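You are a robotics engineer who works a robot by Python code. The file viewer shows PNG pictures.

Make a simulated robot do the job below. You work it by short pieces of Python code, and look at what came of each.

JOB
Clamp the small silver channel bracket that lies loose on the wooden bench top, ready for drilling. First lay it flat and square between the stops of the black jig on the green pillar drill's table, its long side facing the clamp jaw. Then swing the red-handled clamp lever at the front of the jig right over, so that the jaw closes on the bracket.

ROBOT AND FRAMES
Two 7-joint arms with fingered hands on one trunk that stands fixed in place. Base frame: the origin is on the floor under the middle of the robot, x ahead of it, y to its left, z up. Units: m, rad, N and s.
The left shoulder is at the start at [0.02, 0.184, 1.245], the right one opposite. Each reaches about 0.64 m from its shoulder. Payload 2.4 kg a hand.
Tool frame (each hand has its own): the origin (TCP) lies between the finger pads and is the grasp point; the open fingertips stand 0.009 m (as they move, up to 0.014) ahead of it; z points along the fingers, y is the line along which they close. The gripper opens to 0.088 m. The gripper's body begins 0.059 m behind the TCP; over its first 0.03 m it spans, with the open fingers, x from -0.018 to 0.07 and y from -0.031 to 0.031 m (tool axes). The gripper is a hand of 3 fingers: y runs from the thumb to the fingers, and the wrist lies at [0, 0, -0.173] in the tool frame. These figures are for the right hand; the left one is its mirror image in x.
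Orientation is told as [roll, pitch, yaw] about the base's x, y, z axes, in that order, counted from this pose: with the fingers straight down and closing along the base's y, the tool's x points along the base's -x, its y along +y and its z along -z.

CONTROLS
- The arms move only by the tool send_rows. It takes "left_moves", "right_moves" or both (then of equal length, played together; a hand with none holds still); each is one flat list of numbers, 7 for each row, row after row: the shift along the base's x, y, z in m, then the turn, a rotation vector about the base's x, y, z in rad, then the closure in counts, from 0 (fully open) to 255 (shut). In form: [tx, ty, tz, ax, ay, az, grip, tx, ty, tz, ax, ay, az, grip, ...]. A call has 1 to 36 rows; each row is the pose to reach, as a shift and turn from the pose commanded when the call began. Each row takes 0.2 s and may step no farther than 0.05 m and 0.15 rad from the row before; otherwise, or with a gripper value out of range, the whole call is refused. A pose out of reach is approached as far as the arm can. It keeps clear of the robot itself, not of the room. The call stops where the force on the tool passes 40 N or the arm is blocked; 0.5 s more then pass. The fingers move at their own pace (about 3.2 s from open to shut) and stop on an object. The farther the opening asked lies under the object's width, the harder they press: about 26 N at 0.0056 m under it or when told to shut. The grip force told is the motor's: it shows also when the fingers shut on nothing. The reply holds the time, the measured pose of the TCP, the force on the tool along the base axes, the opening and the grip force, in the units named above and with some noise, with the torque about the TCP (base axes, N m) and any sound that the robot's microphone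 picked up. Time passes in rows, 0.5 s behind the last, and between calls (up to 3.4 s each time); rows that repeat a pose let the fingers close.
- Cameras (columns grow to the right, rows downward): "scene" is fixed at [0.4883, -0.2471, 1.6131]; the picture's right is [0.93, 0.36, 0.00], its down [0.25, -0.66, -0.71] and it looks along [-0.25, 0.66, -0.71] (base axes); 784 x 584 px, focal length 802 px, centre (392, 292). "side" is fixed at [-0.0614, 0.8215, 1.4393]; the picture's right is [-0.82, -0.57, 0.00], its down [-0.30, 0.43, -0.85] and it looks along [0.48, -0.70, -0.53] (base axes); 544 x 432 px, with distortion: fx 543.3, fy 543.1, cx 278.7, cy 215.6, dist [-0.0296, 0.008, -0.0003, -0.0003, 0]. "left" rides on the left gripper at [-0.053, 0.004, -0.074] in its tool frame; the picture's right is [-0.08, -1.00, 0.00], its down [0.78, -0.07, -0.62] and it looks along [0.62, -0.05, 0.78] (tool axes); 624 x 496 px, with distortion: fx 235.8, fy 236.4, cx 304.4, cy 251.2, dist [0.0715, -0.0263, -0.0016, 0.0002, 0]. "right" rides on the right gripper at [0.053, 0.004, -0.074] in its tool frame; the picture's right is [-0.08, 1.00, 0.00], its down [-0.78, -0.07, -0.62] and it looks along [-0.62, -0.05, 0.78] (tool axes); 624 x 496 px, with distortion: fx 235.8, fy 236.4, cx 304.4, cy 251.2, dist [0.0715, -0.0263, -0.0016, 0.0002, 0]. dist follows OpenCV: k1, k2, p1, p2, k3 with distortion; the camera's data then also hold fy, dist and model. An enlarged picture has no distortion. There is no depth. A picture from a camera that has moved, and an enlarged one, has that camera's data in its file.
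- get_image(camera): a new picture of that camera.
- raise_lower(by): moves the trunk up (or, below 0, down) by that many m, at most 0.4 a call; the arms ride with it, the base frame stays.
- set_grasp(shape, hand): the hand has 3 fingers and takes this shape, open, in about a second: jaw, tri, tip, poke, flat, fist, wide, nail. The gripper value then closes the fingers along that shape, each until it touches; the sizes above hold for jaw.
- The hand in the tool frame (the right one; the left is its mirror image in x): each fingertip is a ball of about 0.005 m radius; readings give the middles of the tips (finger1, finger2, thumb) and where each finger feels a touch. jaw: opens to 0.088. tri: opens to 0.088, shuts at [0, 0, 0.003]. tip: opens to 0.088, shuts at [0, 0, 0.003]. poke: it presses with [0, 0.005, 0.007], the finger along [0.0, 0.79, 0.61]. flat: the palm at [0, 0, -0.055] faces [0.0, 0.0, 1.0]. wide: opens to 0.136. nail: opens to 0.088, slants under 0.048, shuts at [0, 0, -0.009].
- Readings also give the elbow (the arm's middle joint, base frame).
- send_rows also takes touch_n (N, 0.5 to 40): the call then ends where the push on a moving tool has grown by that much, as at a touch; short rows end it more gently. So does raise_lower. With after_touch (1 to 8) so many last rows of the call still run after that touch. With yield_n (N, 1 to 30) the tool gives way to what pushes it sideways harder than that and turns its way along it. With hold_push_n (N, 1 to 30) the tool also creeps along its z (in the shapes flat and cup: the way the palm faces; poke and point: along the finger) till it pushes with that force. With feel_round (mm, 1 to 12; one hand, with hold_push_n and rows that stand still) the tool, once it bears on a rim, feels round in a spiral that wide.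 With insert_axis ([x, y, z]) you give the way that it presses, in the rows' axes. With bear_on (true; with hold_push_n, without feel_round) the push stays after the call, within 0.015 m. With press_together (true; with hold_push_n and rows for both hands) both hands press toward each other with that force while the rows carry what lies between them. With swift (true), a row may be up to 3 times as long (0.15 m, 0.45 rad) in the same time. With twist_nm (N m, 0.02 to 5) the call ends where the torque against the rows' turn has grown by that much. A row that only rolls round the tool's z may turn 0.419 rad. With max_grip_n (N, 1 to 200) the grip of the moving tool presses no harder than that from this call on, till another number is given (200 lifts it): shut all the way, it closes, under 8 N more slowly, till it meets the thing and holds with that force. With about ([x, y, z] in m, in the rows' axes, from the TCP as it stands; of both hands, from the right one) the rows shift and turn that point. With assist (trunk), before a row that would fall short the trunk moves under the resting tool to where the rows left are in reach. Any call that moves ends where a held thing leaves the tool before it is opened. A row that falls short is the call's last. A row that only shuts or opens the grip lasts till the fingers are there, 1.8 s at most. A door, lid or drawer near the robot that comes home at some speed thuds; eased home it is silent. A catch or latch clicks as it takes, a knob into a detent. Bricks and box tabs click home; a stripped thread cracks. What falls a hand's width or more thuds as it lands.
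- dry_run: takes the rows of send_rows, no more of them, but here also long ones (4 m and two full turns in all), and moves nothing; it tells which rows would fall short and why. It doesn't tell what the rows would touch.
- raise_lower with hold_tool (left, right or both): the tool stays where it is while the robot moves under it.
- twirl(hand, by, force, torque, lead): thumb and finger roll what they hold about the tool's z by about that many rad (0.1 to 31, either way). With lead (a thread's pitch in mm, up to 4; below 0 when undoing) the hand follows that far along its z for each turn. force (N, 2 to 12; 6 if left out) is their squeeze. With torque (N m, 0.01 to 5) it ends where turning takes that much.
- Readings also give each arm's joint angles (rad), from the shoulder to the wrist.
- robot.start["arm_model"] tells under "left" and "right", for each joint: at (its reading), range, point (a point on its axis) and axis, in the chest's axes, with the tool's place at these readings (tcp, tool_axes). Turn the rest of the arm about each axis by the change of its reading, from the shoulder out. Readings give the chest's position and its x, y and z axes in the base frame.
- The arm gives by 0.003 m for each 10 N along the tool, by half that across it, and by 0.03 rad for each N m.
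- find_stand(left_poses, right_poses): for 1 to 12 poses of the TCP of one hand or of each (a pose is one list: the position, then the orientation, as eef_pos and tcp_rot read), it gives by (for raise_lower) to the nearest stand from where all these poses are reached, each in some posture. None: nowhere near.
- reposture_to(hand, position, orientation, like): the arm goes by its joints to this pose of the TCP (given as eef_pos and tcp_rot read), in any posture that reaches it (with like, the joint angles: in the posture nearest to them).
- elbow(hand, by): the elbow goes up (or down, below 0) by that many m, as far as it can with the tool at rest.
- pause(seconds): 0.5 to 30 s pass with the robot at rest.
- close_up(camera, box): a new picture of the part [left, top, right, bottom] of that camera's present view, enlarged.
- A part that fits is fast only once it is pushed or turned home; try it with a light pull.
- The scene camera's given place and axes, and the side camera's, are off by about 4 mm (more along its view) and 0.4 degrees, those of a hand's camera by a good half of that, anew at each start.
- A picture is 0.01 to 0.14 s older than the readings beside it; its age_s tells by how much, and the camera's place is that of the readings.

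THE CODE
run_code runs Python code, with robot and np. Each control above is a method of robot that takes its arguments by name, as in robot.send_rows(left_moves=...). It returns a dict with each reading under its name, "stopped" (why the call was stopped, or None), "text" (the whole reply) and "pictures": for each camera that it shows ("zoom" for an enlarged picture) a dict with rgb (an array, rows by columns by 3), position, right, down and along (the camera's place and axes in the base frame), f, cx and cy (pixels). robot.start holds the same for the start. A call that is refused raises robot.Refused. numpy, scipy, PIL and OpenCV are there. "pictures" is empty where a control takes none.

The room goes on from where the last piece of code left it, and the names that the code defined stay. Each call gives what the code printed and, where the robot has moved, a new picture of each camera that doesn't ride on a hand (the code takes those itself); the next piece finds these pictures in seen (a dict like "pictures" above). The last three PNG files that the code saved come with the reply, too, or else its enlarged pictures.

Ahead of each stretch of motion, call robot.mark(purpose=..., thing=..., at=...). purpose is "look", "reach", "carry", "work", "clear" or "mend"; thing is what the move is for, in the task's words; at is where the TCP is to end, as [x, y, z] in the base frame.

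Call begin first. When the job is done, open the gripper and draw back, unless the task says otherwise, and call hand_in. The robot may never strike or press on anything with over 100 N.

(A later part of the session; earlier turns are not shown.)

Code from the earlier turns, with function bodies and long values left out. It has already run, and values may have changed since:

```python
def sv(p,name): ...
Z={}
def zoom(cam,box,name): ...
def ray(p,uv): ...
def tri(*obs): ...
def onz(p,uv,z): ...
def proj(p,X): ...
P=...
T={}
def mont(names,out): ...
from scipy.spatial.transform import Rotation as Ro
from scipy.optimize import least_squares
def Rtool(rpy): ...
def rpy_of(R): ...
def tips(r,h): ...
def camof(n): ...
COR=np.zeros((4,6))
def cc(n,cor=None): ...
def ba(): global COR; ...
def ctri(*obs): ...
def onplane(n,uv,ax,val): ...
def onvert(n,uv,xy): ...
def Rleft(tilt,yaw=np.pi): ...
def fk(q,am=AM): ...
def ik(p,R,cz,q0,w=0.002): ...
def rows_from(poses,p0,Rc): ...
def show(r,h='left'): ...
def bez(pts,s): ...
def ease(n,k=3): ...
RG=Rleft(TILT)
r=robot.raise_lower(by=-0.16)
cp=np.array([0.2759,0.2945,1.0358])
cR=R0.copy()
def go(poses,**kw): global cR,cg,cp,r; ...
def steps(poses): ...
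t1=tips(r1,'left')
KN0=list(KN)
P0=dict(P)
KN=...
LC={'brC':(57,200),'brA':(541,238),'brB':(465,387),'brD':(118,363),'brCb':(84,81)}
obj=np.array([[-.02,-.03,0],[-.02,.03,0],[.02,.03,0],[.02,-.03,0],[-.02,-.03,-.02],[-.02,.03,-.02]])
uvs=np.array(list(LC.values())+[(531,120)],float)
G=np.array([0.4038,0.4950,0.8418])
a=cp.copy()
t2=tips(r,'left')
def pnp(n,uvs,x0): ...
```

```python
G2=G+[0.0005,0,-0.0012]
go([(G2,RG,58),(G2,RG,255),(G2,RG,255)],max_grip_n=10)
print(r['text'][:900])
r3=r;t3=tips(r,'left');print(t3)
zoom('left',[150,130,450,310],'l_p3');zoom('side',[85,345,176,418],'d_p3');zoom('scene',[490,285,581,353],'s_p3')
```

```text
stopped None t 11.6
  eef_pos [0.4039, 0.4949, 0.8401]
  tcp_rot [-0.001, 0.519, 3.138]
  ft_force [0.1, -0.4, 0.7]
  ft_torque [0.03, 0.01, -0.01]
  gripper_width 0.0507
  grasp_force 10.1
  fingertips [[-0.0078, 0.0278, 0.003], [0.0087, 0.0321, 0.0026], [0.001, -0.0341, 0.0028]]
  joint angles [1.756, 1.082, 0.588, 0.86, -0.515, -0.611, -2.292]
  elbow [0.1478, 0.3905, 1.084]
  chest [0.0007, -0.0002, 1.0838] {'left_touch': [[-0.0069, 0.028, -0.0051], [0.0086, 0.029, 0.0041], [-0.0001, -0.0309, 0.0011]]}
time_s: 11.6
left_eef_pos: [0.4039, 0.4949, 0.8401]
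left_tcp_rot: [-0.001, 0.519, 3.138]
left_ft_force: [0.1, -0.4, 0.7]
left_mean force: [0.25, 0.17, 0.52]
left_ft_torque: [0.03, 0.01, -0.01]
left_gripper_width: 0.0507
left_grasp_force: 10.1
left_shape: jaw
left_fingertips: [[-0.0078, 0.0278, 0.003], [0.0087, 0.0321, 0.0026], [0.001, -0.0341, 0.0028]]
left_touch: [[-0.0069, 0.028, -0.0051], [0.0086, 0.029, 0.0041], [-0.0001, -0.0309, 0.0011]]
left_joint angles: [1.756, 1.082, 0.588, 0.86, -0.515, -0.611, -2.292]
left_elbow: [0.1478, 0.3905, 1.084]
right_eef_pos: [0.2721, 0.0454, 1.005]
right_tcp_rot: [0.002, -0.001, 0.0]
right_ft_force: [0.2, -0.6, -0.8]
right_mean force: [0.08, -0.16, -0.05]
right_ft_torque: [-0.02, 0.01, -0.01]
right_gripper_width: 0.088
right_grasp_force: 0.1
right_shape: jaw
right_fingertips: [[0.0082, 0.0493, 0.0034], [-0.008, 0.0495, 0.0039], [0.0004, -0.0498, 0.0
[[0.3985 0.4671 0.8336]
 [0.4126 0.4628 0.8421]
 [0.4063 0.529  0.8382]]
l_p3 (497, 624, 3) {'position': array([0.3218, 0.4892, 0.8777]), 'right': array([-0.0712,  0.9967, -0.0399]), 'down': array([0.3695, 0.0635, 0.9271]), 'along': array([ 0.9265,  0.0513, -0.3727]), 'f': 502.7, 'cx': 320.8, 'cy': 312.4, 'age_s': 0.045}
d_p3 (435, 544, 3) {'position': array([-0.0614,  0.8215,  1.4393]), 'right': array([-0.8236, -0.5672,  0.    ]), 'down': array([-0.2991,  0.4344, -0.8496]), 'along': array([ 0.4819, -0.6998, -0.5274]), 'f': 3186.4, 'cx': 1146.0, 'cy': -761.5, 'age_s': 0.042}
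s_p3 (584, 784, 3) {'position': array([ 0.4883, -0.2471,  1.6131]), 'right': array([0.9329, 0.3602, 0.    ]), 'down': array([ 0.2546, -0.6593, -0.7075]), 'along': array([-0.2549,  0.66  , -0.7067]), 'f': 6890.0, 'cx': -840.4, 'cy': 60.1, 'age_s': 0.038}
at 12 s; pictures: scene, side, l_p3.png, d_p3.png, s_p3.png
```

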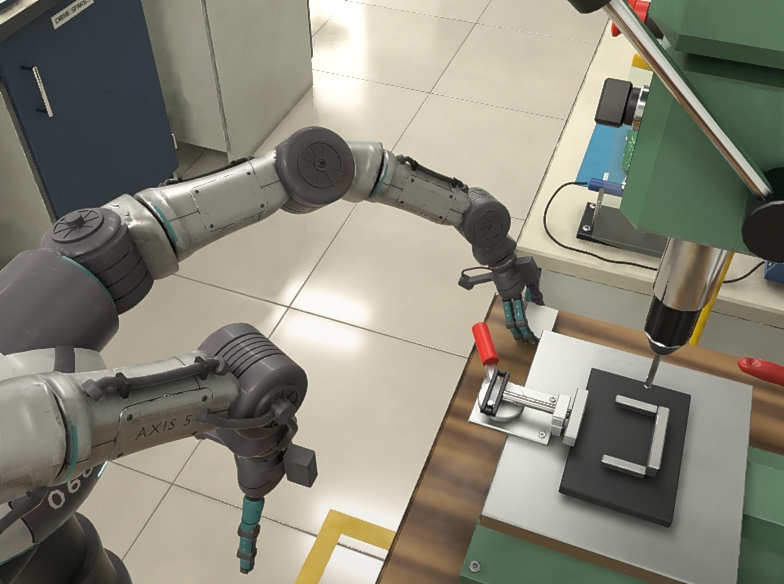

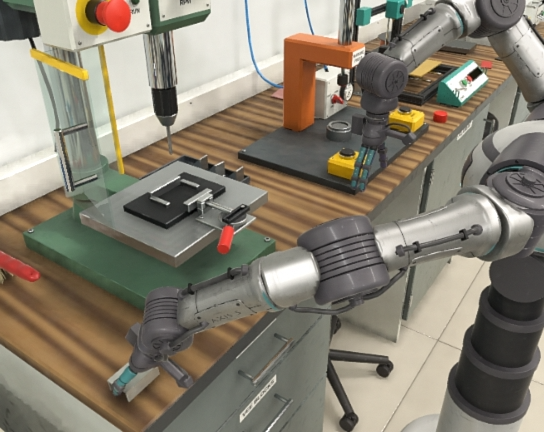

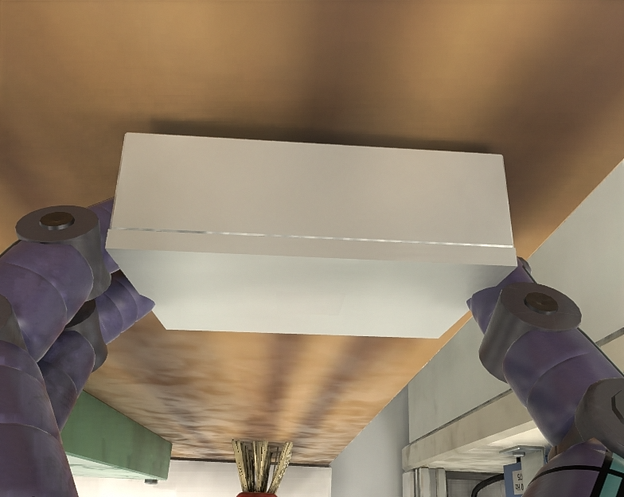

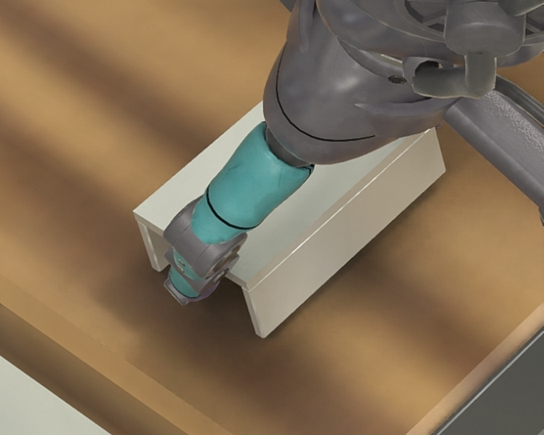

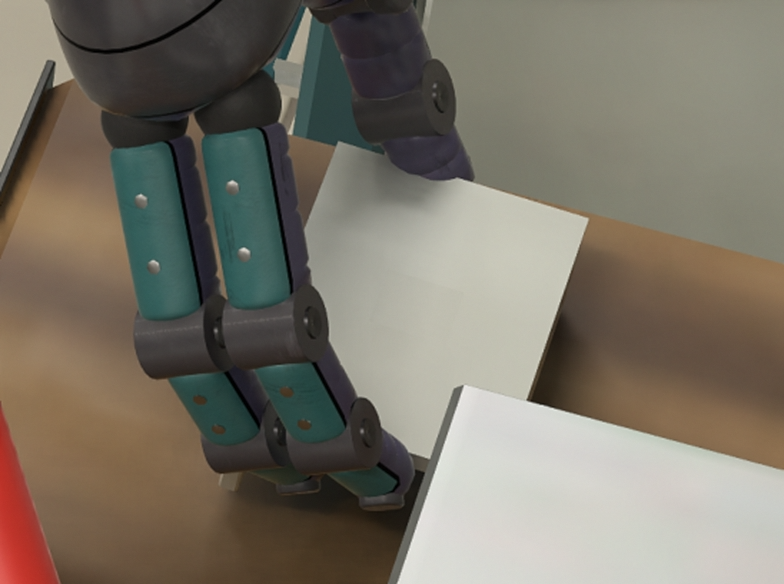

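```python
b3=pnp('l_p3',[(105,249),(517,265),(438,338),(166,329),(125,132),(503,154)],[.41,.494,.84])
robot.mark(purpose='carry',thing='silver channel bracket',at=[0.532,0.250,0.994])
a=cp.copy()
go([(a+[-0.15*z,0,z],RG,255) for z in (0.002,0.006,0.012,0.018)])
r4=r
zoom('left',[150,130,450,310],'l_p4');zoom('side',[85,335,176,408],'d_p4');zoom('scene',[490,280,581,348],'s_p4')
```

```text
pnp [ 0.4126  0.4935  0.8424 -0.0321  0.0535 -0.0052] [ 0.6 -0.1 -0.2  1.  -0.1  0.1  0.3  0.6 -0.3 -0.6 -0.3 -1. ]
stopped None t 12.7
  eef_pos [0.4018, 0.4955, 0.8564]
  tcp_rot [0.0, 0.519, 3.141]
  ft_force [-0.6, -0.1, -0.3]
  ft_torque [-0.03, 0.0, 0.01]
  gripper_width 0.0498
  grasp_force 10.0
  fingertips [[-0.0083, 0.0257, 0.003], [0.0075, 0.0329, 0.0023], [-0.0002, -0.0331, 0.0019]]
  joint angles [1.868, 1.105, 0.529, 0.915, -0.574, -0.632, -2.241]
  elbow [0.1433, 0.3928, 1.097]
  chest [0.0008, -0.0002, 1.0838] {'left_touch': [[-0.0074, 0.0302, -0.0077], [0.0081, 0.0301, 0.0036], [-0.0003, -0.0301, 0.0011]]}
l_p4 (497, 624, 3) {'position': array([0.3198, 0.4911, 0.8951]), 'right': array([-0.0714,  0.9966, -0.0393]), 'down': array([0.3709, 0.0631, 0.9265]), 'along': array([ 0.9259,  0.0516, -0.3742]), 'f': 502.7, 'cx': 320.8, 'cy': 312.4, 'age_s': 0.044}
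d_p4 (435, 544, 3) {'position': array([-0.0614,  0.8215,  1.4393]), 'right': array([-0.8236, -0.5672,  0.    ]), 'down': array([-0.2991,  0.4344, -0.8496]), 'along': array([ 0.4819, -0.6998, -0.5274]), 'f': 3190.0, 'cx': 1146.7, 'cy': -703.1, 'age_s': 0.041}
s_p4 (584, 784, 3) {'position': array([ 0.4883, -0.2471,  1.6131]), 'right': array([0.9329, 0.3602, 0.    ]), 'down': array([ 0.2546, -0.6593, -0.7075]), 'along': array([-0.2549,  0.66  , -0.7067]), 'f': 6890.0, 'cx': -840.4, 'cy': 103.1, 'age_s': 0.038}
at 13 s; pictures: scene, side, l_p4.png, d_p4.png, s_p4.png
```

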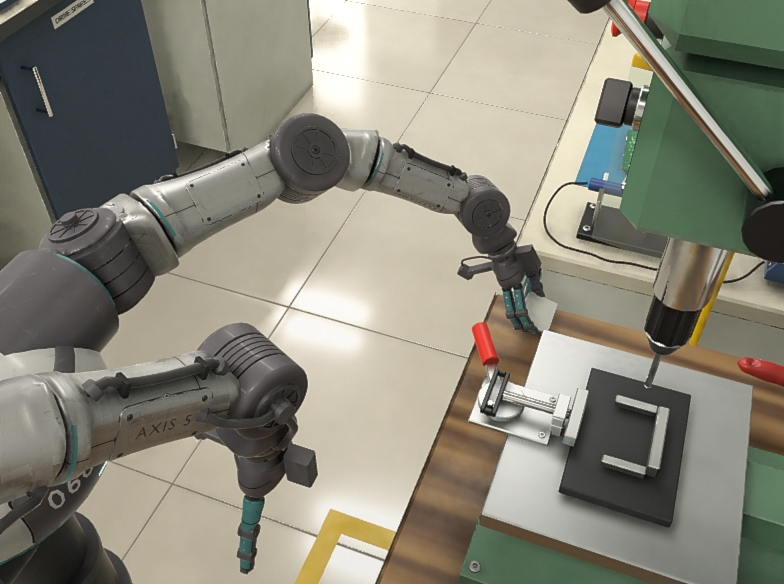

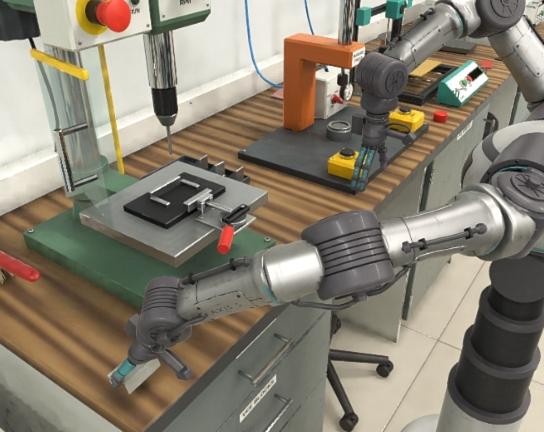

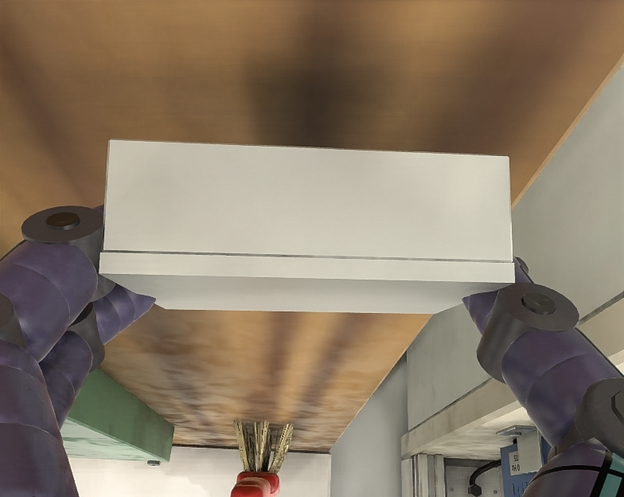

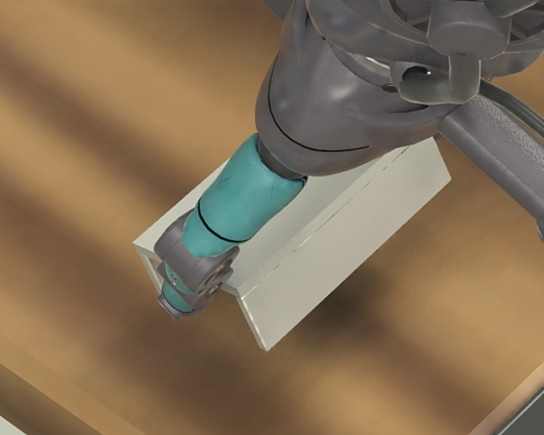

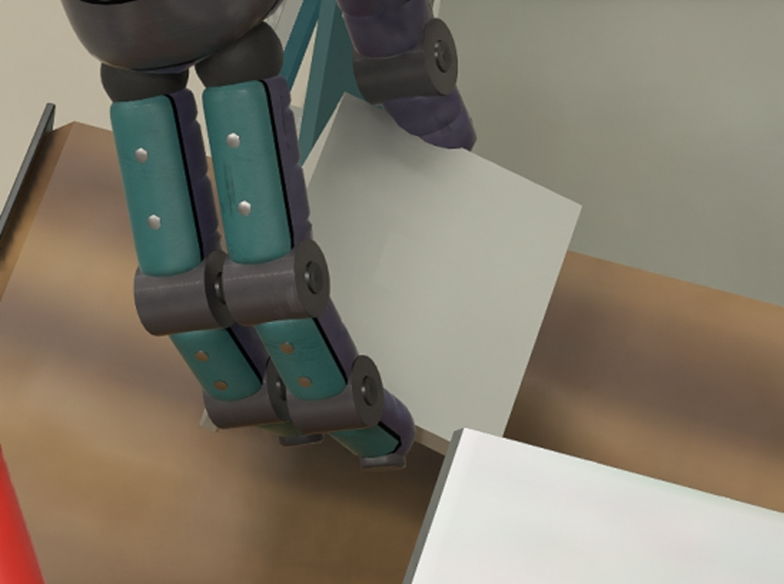

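```python
def fitbr(obs,x0):
    def res(x):
        X=Ro.from_rotvec(x[3:]).apply(OBJ)+x[:3];out=[]
        for n,i,uv in obs:
            o,d=ray(cc(n),uv);out+=list(np.cross(X[i]-o,d)*1000)
        return out
    s=least_squares(res,list(x0)+[0,0,0]);print('fit',s.x,np.degrees(s.x[3:]).round(1),np.abs(s.fun).max().round(2));return s.x
OBJ=np.vstack([obj,[[.02,.03,-.02],[.02,-.03,-.02]]])
b4=fitbr([('l_p4',0,(99,273)),('l_p4',1,(514,283)),('l_p4',2,(433,313)),('l_p4',3,(163,309)),('l_p4',4,(109,140)),('l_p4',5,(509,156))],[.41,.494,.86])
b4b=fitbr([('s_p4',1,(344,94)),('s_p4',2,(581,206)),('d_p4',2,(133,244)),('d_p4',5,(267,351)),('d_p4',4,(451,178)),('d_p4',1,(236,290))],[.41,.494,.86])
q=robot.close_up(camera='left',box=[150,130,450,310]);print(q.keys(),q.get('time_s'))
Z['l_p4b']=q['pictures']['zoom'];sv(Z['l_p4b'],'l_p4b.png')
```

```text
fit [ 0.4106  0.4948  0.8586 -0.0527  0.2636 -0.0195] [-3.  15.1 -1.1] 0.25
fit [ 0.4091  0.4945  0.8584 -0.0619  0.2593 -0.0074] [-3.5 14.9 -0.4] 0.53
dict_keys(['stopped', 'text', '2.13 times; it has an f, cx and cy of its own', 'pictures']) None
at 13 s; pictures: l_p4b.png
```

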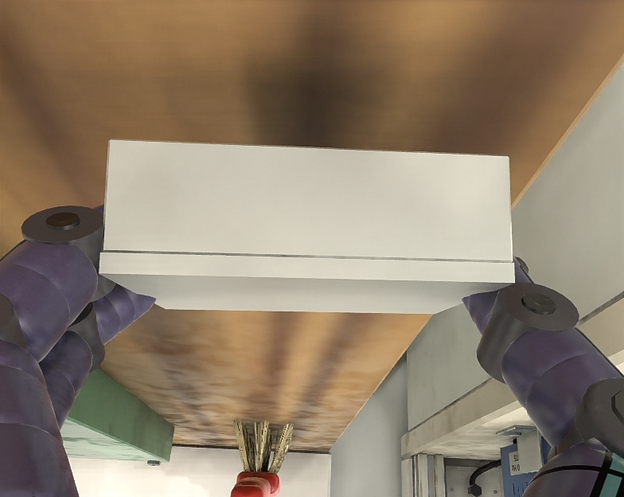

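```python
r=robot.pause(seconds=2);show(r)
zoom('left',[150,130,450,310],'l_p5')
```

```text
stopped None t 14.7
  eef_pos [0.4019, 0.4955, 0.8563]
  tcp_rot [-0.001, 0.521, 3.14]
  ft_force [-0.1, 0.1, -0.8]
  ft_torque [-0.04, 0.0, 0.01]
  gripper_width 0.0501
  grasp_force 9.5
  fingertips [[-0.008, 0.0265, 0.0028], [0.0075, 0.0329, 0.0023], [-0.0002, -0.0331, 0.0019]]
  joint angles [1.866, 1.105, 0.529, 0.915, -0.574, -0.632, -2.241]
  elbow [0.1386, 0.3937, 1.0963]
  chest [0.0008, -0.0002, 1.0838] {'left_touch': [[-0.0069, 0.0303, -0.0074], [0.0085, 0.0301, 0.0045], [0.0003, -0.0302, 0.0013]]}
l_p5 (497, 624, 3) {'position': array([0.3199, 0.4911, 0.8949]), 'right': array([-0.0714,  0.9967, -0.039 ]), 'down': array([0.3707, 0.0628, 0.9266]), 'along': array([ 0.926 ,  0.0517, -0.374 ]), 'f': 502.7, 'cx': 320.8, 'cy': 312.4, 'age_s': 0.043}
at 15 s; pictures: scene, side, l_p5.png
```

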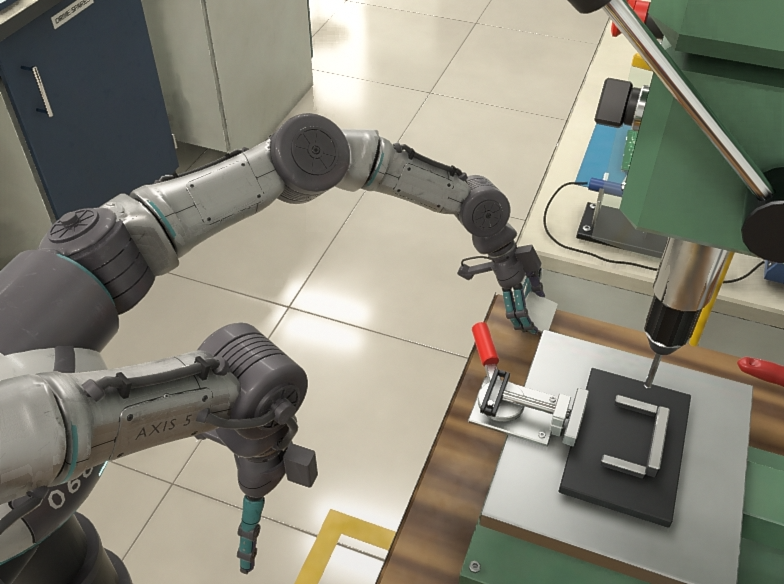

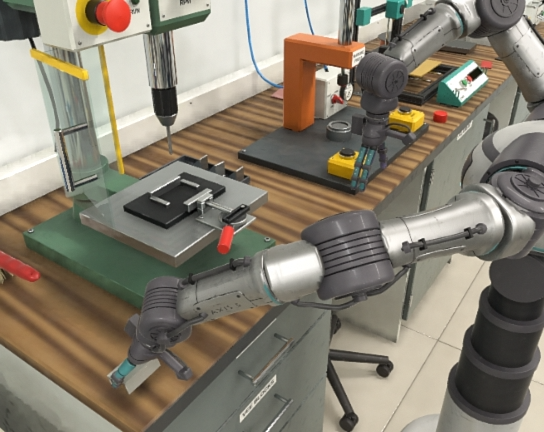

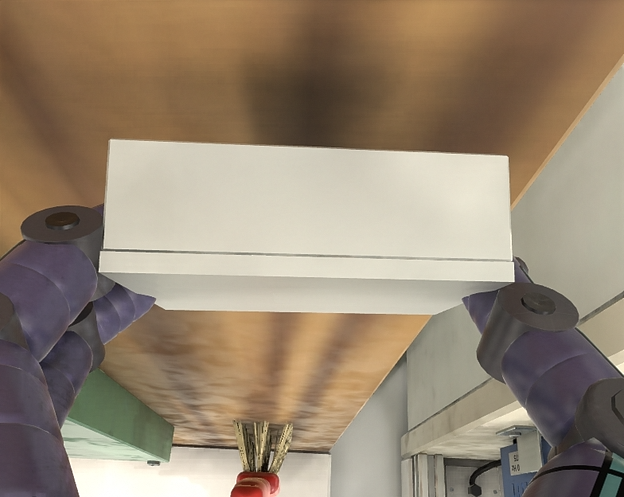

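```python
from scipy.interpolate import PchipInterpolator
def path(way,ss):
    way=np.array(way,float);d=np.r_[0,np.cumsum(np.linalg.norm(np.diff(way,axis=0),axis=1))]
    return PchipInterpolator(d/d[-1],way)(np.clip(ss,0,1))
def rint(Ra,Rb,s): return Ro.from_rotvec(Ro.from_matrix(Rb@Ra.T).as_rotvec()*s).as_matrix()@Ra
RP=Ro.from_rotvec(np.radians([1.5,0,0.5])).as_matrix()@Rleft(np.radians(38))
H=np.array([0.527,0.2505,1.016])
ss=ease(28,4)
pp=path([cp,[0.390,0.490,0.94],[0.385,0.455,1.01],[0.395,0.385,1.04],[0.43,0.295,1.04],[0.475,0.256,1.034],[0.508,0.2505,1.028],H],ss)
poses=[(p,rint(RG,RP,min(1,s*1.3)),255) for p,s in zip(pp,ss)]
print(steps(poses));d=robot.dry_run(left_moves=rows_from(poses,cp,cR))['text'];print(d)
robot.mark(purpose='carry',thing='silver channel bracket',at=[0.531,0.2505,0.995])
if d.startswith('every'):
    go(poses);r6=r
    zoom('left',[150,60,450,310],'l_p6');zoom('side',[130,140,221,213],'d_p6');zoom('scene',[560,350,700,490],'s_p6')
```

```text
(np.float64(0.0200293859680735), 0.007568993002929538)
every row is in reach
left fingertips at the last pose, as now bent (base frame): [[0.523, 0.223, 1.007], [0.535, 0.217, 1.017], [0.528, 0.283, 1.014]]
stopped None t 20.8
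  eef_pos [0.5272, 0.2508, 1.015]
  tcp_rot [-0.033, 0.661, 3.129]
  ft_force [0.1, -0.9, 0.2]
  ft_torque [-0.02, -0.01, -0.01]
  gripper_width 0.0499
  grasp_force 9.6
  fingertips [[-0.0081, 0.0256, 0.0026], [0.0075, 0.0329, 0.0023], [-0.0002, -0.0331, 0.0019]]
  joint angles [2.244, 0.456, 0.473, 1.192, -0.981, -0.62, -1.154]
  elbow [0.2066, 0.2785, 1.2045]
  chest [0.0008, -0.0003, 1.0842] {'left_touch': [[-0.0078, 0.03, -0.0062], [0.0086, 0.0302, 0.0048], [0.0, -0.0296, 0.001]]}
l_p6 (497, 624, 3) {'position': array([0.4399, 0.2441, 1.0409]), 'right': array([-0.0764,  0.9967, -0.0261]), 'down': array([0.2345, 0.0435, 0.9712]), 'along': array([ 0.9691,  0.0681, -0.237 ]), 'f': 483.3, 'cx': 320.5, 'cy': 376.7, 'age_s': 0.022}
d_p6 (435, 544, 3) {'position': array([-0.0614,  0.8215,  1.4393]), 'right': array([-0.8236, -0.5672,  0.    ]), 'down': array([-0.2991,  0.4344, -0.8496]), 'along': array([ 0.4819, -0.6998, -0.5274]), 'f': 3229.9, 'cx': 886.5, 'cy': 450.5, 'age_s': 0.019}
s_p6 (584, 784, 3) {'position': array([ 0.4883, -0.2471,  1.6131]), 'right': array([0.9329, 0.3602, 0.    ]), 'down': array([ 0.2546, -0.6593, -0.7075]), 'along': array([-0.2549,  0.66  , -0.7067]), 'f': 3346.6, 'cx': -600.8, 'cy': -241.9, 'age_s': 0.015}
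at 21 s; pictures: scene, side, l_p6.png, d_p6.png, s_p6.png
```

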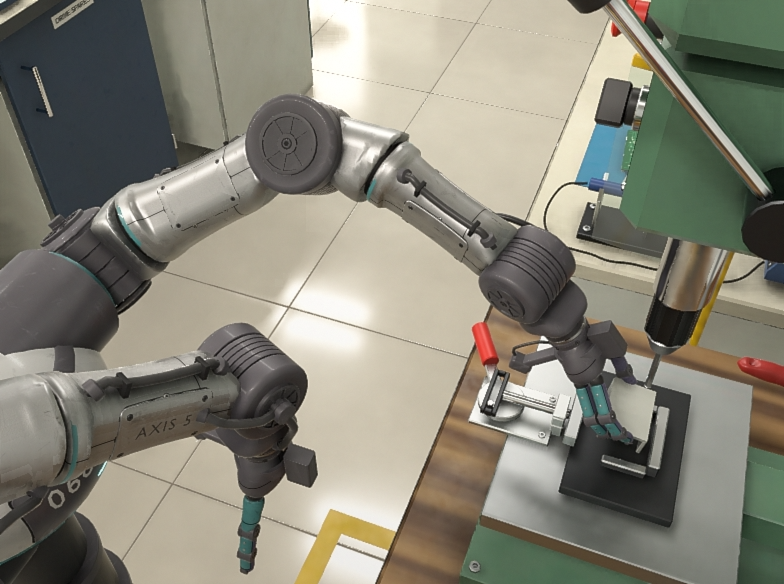

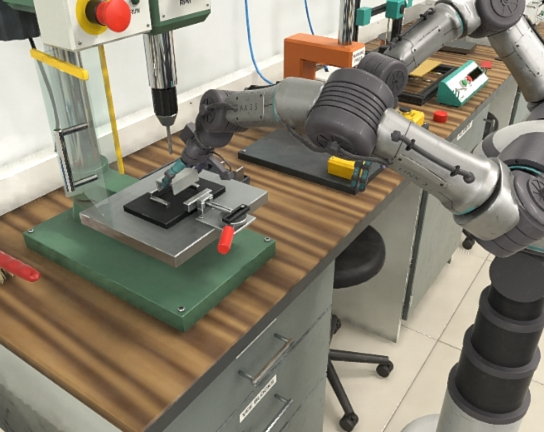

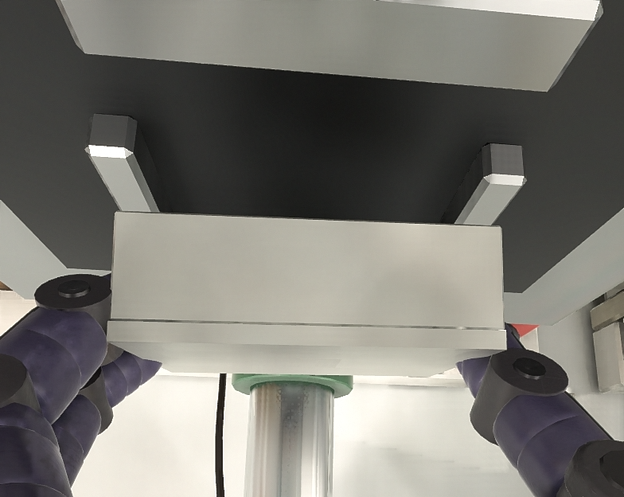

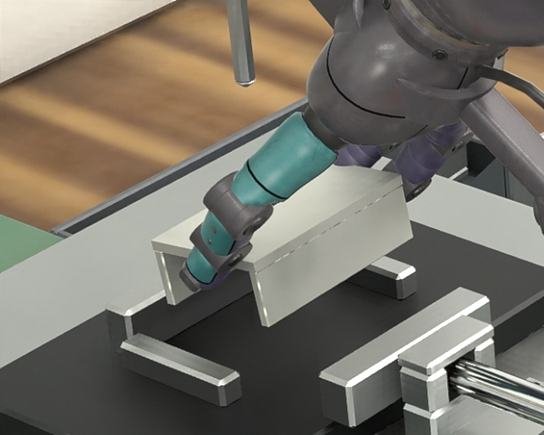

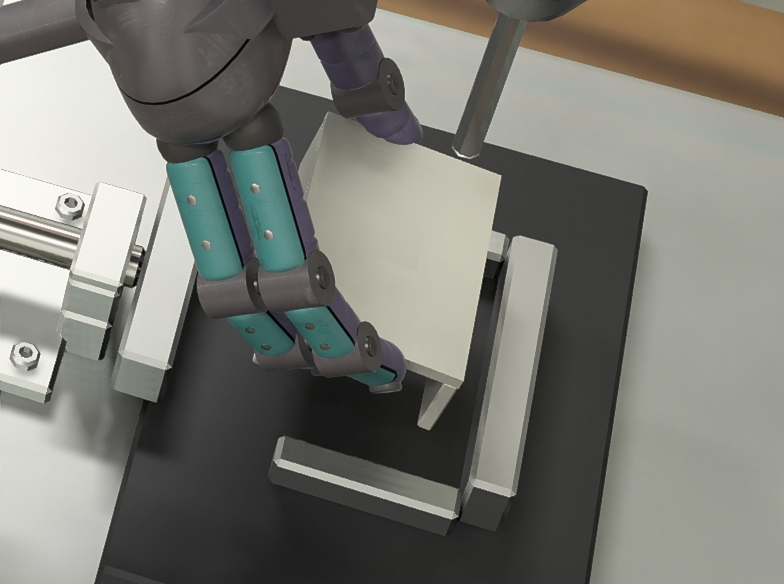

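```python
b6=fitbr([('s_p6',1,(327,112)),('s_p6',2,(501,176)),('s_p6',3,(464,381)),('s_p6',7,(430,430)),('d_p6',2,(151,240)),('d_p6',1,(252,263)),('d_p6',0,(401,175)),('d_p6',5,(268,327)),('d_p6',4,(413,236)),('d_p6',6,(167,303))],[.535,.25,1.02])
b6l=fitbr([('l_p6',0,(107,341)),('l_p6',1,(506,350)),('l_p6',2,(429,376)),('l_p6',3,(173,372)),('l_p6',4,(115,211)),('l_p6',5,(501,226))],[.535,.25,1.02])
print(Ro.from_rotvec(b6[3:]).apply(OBJ)+b6[:3])
for uv in [(136,120),(484,146),(94,114),(522,146)]: print('foot L',onplane('l_p6',uv,2,0.9745))
for uv in [(124,158),(491,184),(91,156),(521,185)]: print('top L',onplane('l_p6',uv,2,0.9828))
for a,b in [((341,127),(162,268)),((334,147),(177,258)),((284,375),(337,161)),((278,398),(351,152))]: print(ctri(('s_st',a),('d_st',b)))
print('foot',ctri(('s_st',(328,166)),('d_st',(180,280))),ctri(('s_st',(270,419)),('d_st',(355,174))))
for uv in [(513,237),(556,246),(474,479),(514,492)]: print('back top',onplane('s_p6',uv,2,0.9903))
print('back foot',onplane('s_p6',(461,518),2,0.9745))
```

```text
fit [ 0.5325  0.2502  1.0174 -0.0296  0.1251 -0.0046] [-1.7  7.2 -0.3] 0.3
fit [ 0.5352  0.2494  1.0177 -0.025   0.1345  0.0066] [-1.4  7.7  0.4] 0.16
[[0.5126 0.2203 1.0208]
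 [0.5128 0.2803 1.019 ]
 [0.5524 0.28   1.014 ]
 [0.5523 0.2201 1.0158]
 [0.5101 0.2197 1.001 ]
 [0.5103 0.2797 0.9992]
 [0.5499 0.2794 0.9942]
 [0.5498 0.2195 0.996 ]]
foot L [0.5252 0.2154 0.9745]
foot L [0.525  0.2826 0.9745]
foot L [0.5245 0.208  0.9745]
foot L [0.5242 0.29   0.9745]
top L [0.5253 0.2141 0.9828]
top L [0.5252 0.2837 0.9828]
top L [0.5254 0.2082 0.9828]
top L [0.5249 0.2895 0.9828]
(array([0.521 , 0.2895, 0.9827]), [0.0003, 0.0003])
(array([0.5208, 0.2833, 0.9828]), [0.0001, 0.0001])
(array([0.5213, 0.2165, 0.9827]), [0.0002, 0.0002])
(array([0.5212, 0.2102, 0.9828]), [0.0004, 0.0004])
foot (array([0.5208, 0.2832, 0.9756]), [0.0001, 0.0001]) (array([0.521 , 0.2095, 0.9752]), [0.0004, 0.0004])
back top [0.56   0.2836 0.9903]
back top [0.5696 0.2845 0.9903]
back top [0.5609 0.2149 0.9903]
back top [0.5695 0.2146 0.9903]
back foot [0.5616 0.2153 0.9745]
at 21 s; pictures: none, as the robot has not moved
```

```python
D=np.array([0.5343,0.2510,0.9952])
robot.mark(purpose='carry',thing='silver channel bracket',at=D.tolist())
pp=[[0.529,0.2506,1.0145],[0.532,0.2508,1.0115],[0.5338,0.251,1.0075],[0.5343,0.251,1.0035],[0.5343,0.251,1.0005],[0.5343,0.251,0.9985],[0.5343,0.251,0.997],[0.5343,0.251,0.996],D]
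go([(np.array(p),RP,255) for p in pp],touch_n=2.5);r7=r
print(tips(r,'left'))
zoom('left',[150,110,450,310],'l_p7');zoom('side',[130,150,221,223],'d_p7');zoom('scene',[570,385,701,483],'s_p7')
```

```text
stopped None t 23.0
  eef_pos [0.5338, 0.2501, 0.9945]
  tcp_rot [-0.033, 0.661, 3.129]
  ft_force [0.0, -0.8, 1.2]
  ft_torque [0.03, -0.06, -0.02]
  gripper_width 0.0499
  grasp_force 9.3
  fingertips [[-0.0081, 0.0256, 0.0026], [0.0075, 0.0329, 0.0023], [-0.0002, -0.0331, 0.0019]]
  joint angles [2.176, 0.44, 0.469, 1.154, -0.981, -0.576, -1.154]
  elbow [0.2176, 0.2746, 1.1919]
  chest [0.0008, -0.0003, 1.0843] {'left_touch': [[-0.0077, 0.0296, -0.007], [0.0079, 0.0301, 0.0047], [0.0001, -0.0296, 0.0013]]}
[[0.5292 0.2247 0.9868]
 [0.5414 0.2172 0.9964]
 [0.5346 0.2832 0.9937]]
l_p7 (497, 624, 3) {'position': array([0.4468, 0.244 , 1.0202]), 'right': array([-0.076 ,  0.9969, -0.0234]), 'down': array([0.2328, 0.0406, 0.9717]), 'along': array([ 0.9696,  0.0684, -0.2351]), 'f': 503.0, 'cx': 320.8, 'cy': 332.6, 'age_s': 0.037}
d_p7 (435, 544, 3) {'position': array([-0.0614,  0.8215,  1.4393]), 'right': array([-0.8236, -0.5672,  0.    ]), 'down': array([-0.2991,  0.4344, -0.8496]), 'along': array([ 0.4819, -0.6998, -0.5274]), 'f': 3229.9, 'cx': 886.3, 'cy': 391.0, 'age_s': 0.034}
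s_p7 (584, 784, 3) {'position': array([ 0.4883, -0.2471,  1.6131]), 'right': array([0.9329, 0.3602, 0.    ]), 'down': array([ 0.2546, -0.6593, -0.7075]), 'along': array([-0.2549,  0.66  , -0.7067]), 'f': 4780.8, 'cx': -1059.1, 'cy': -554.2, 'age_s': 0.03}
at 23 s; pictures: scene, side, l_p7.png, d_p7.png, s_p7.png
```

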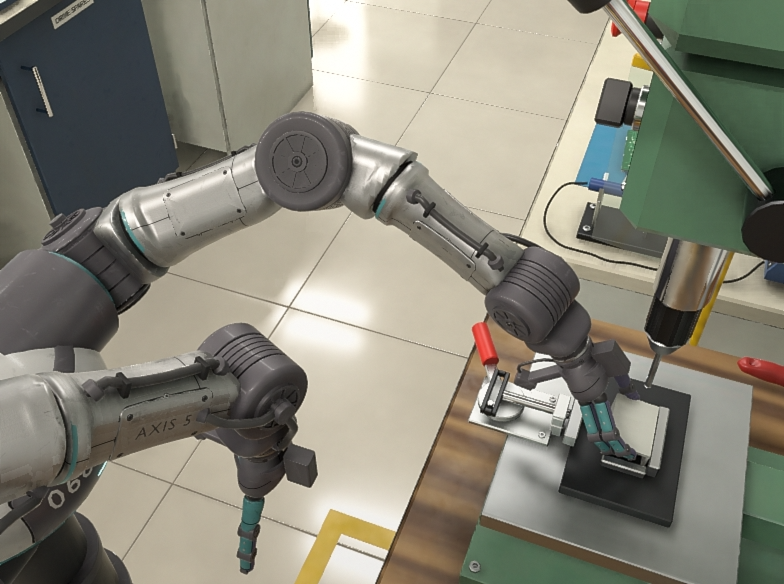

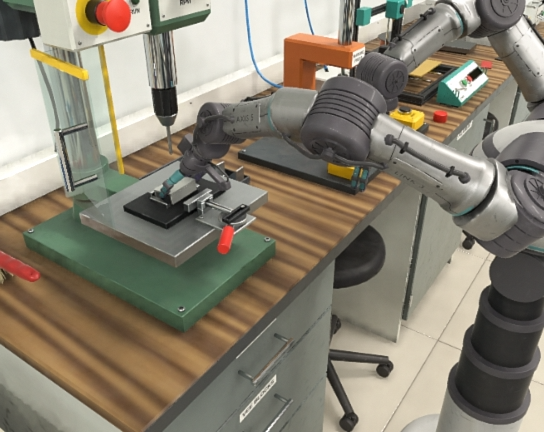

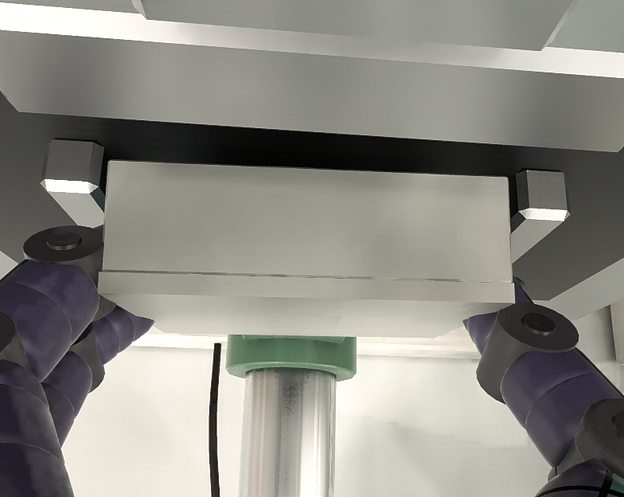

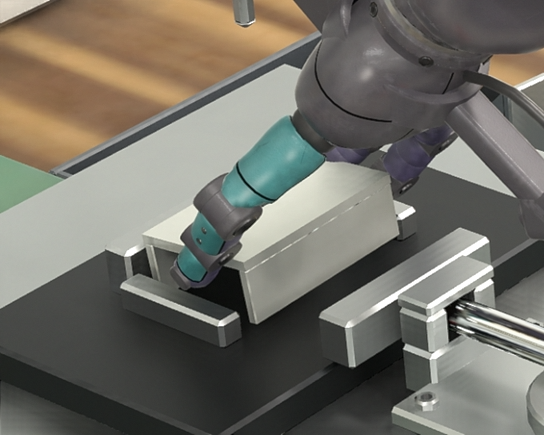

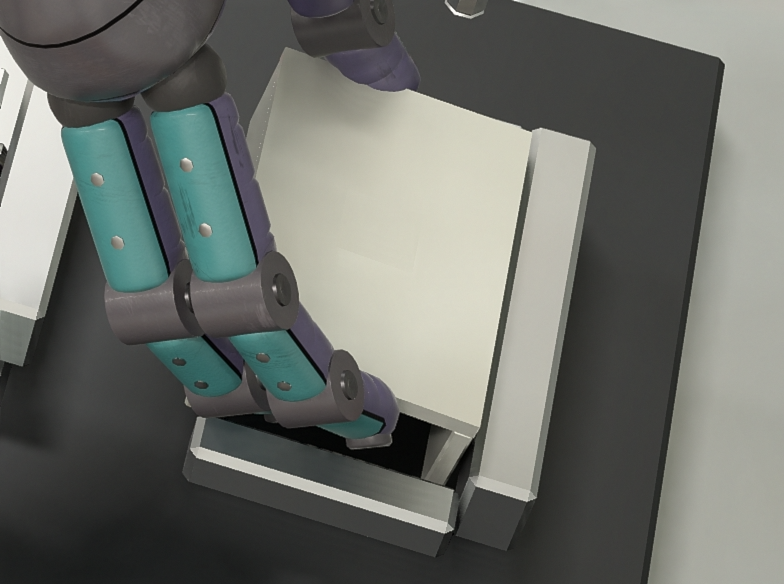

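```python
robot.mark(purpose='clear',thing='silver channel bracket',at=(D+[0,0,0.001]).tolist())
go([(D,RP,100),(D+[0,0,0.0003],RP,85),(D+[0,0,0.0006],RP,70),(D+[0,0,0.001],RP,55),(D+[0,0,0.001],RP,40)]);r8=r
print(tips(r,'left'))
zoom('left',[150,110,450,310],'l_p8');zoom('side',[130,150,221,223],'d_p8');zoom('scene',[570,385,701,483],'s_p8')
```

```text
stopped None t 27.2
  eef_pos [0.5333, 0.2574, 0.9941]
  tcp_rot [-0.043, 0.659, 3.125]
  ft_force [-0.8, 14.7, 0.9]
  ft_torque [0.15, 0.02, -0.12]
  gripper_width 0.0701
  grasp_force 0.1
  fingertips [[-0.0085, 0.0341, 0.0041], [0.0081, 0.0422, 0.0038], [0.0005, -0.0432, 0.0026]]
  joint angles [2.175, 0.447, 0.471, 1.141, -0.981, -0.585, -1.171]
  elbow [0.2154, 0.2761, 1.1898]
  chest [0.0002, 0.0027, 1.0838] {'left_touch': [[-0.009, 0.0398, 0.0049], None, None]}
[[0.5294 0.2236 0.9845]
 [0.5424 0.2152 0.9946]
 [0.5349 0.3007 0.9938]]
l_p8 (497, 624, 3) {'position': array([0.4476, 0.2499, 1.0194]), 'right': array([-0.0763,  0.9969, -0.017 ]), 'down': array([0.2359, 0.0347, 0.9712]), 'along': array([ 0.9688,  0.0701, -0.2378]), 'f': 503.0, 'cx': 320.8, 'cy': 332.6, 'age_s': 0.034}
d_p8 (435, 544, 3) {'position': array([-0.0614,  0.8215,  1.4393]), 'right': array([-0.8236, -0.5672,  0.    ]), 'down': array([-0.2991,  0.4344, -0.8496]), 'along': array([ 0.4819, -0.6998, -0.5274]), 'f': 3229.9, 'cx': 886.3, 'cy': 391.0, 'age_s': 0.031}
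s_p8 (584, 784, 3) {'position': array([ 0.4883, -0.2471,  1.6131]), 'right': array([0.9329, 0.3602, 0.    ]), 'down': array([ 0.2546, -0.6593, -0.7075]), 'along': array([-0.2549,  0.66  , -0.7067]), 'f': 4780.8, 'cx': -1059.1, 'cy': -554.2, 'age_s': 0.028}
at 27 s; pictures: scene, side, l_p8.png, d_p8.png, s_p8.png
```

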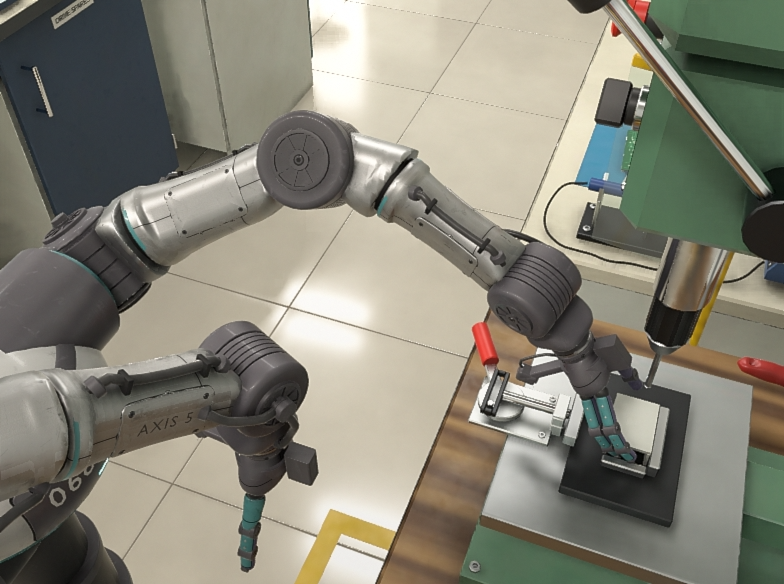

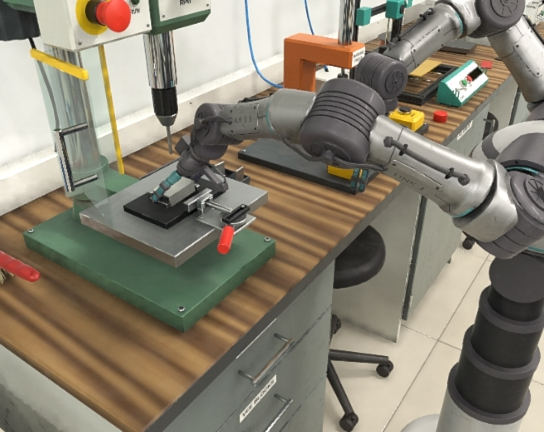

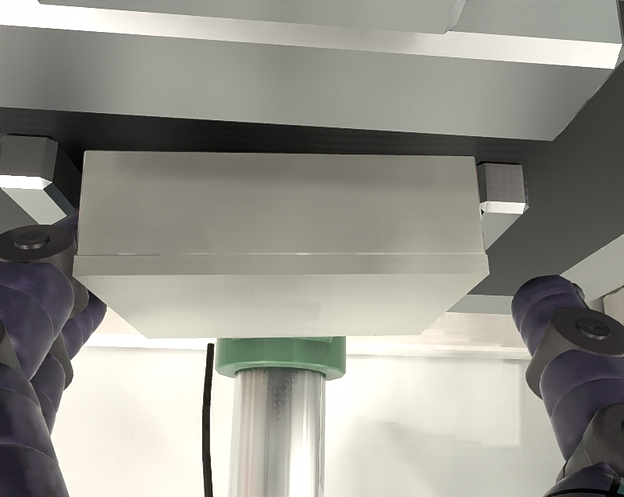

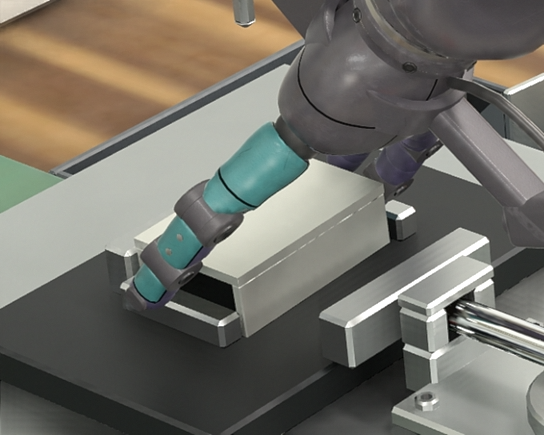

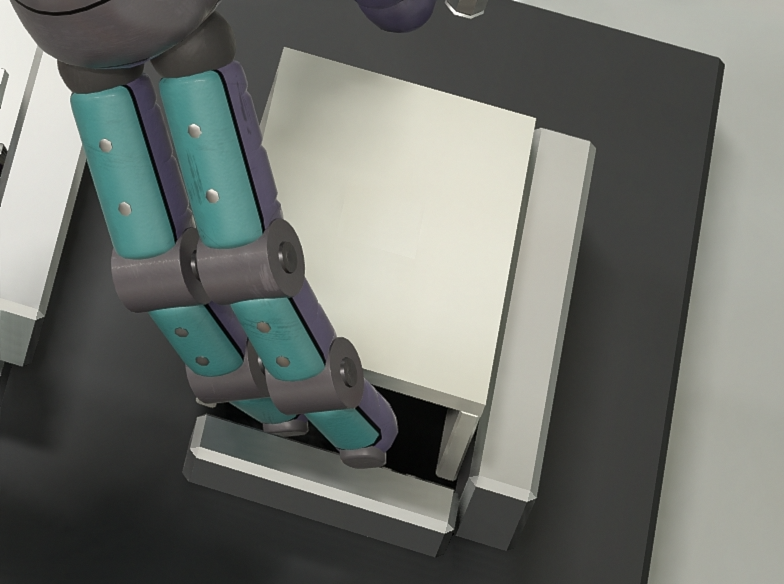

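```python
a=cp.copy()
robot.mark(purpose='clear',thing='silver channel bracket',at=(a+[0,0.003,0.004]).tolist())
go([(a+[0,y,z],RP,40) for y,z in ((0.0015,0.0008),(0.003,0.0016),(0.003,0.0024),(0.003,0.0032),(0.003,0.004))]);r9=r
print(tips(r,'left'));print([l for l in r['text'].split('\n') if not l.startswith(('left','right','chest','trunk'))])
zoom('left',[150,110,450,310],'l_p9');zoom('side',[130,150,221,223],'d_p9');zoom('scene',[570,385,701,483],'s_p9')
```

```text
stopped None t 28.7
  eef_pos [0.5344, 0.2539, 0.9986]
  tcp_rot [-0.035, 0.662, 3.129]
  ft_force [-0.1, -0.2, 0.2]
  ft_torque [0.05, 0.0, 0.0]
  gripper_width 0.0765
  grasp_force 0.1
  fingertips [[-0.0083, 0.0529, -0.0001], [0.0081, 0.0422, 0.0038], [0.0005, -0.0432, 0.0026]]
  joint angles [2.182, 0.449, 0.478, 1.143, -0.974, -0.593, -1.173]
  elbow [0.215, 0.2724, 1.1927]
  chest [-0.0011, 0.0013, 1.0848] {}
[[0.5283 0.2011 0.9921]
 [0.5435 0.2117 0.9994]
 [0.536  0.2971 0.9981]]
['time_s: 28.7']
l_p9 (497, 624, 3) {'position': array([0.4464, 0.2473, 1.0238]), 'right': array([-0.0762,  0.9968, -0.0229]), 'down': array([0.2336, 0.0402, 0.9715]), 'along': array([ 0.9694,  0.0688, -0.2359]), 'f': 503.0, 'cx': 320.8, 'cy': 332.6, 'age_s': 0.016}
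d_p9 (435, 544, 3) {'position': array([-0.0614,  0.8215,  1.4393]), 'right': array([-0.8236, -0.5672,  0.    ]), 'down': array([-0.2991,  0.4344, -0.8496]), 'along': array([ 0.4819, -0.6998, -0.5274]), 'f': 3229.9, 'cx': 886.3, 'cy': 391.0, 'age_s': 0.046}
s_p9 (584, 784, 3) {'position': array([ 0.4883, -0.2471,  1.6131]), 'right': array([0.9329, 0.3602, 0.    ]), 'down': array([ 0.2546, -0.6593, -0.7075]), 'along': array([-0.2549,  0.66  , -0.7067]), 'f': 4780.8, 'cx': -1059.1, 'cy': -554.2, 'age_s': 0.043}
at 29 s; pictures: scene, side, l_p9.png, d_p9.png, s_p9.png
```

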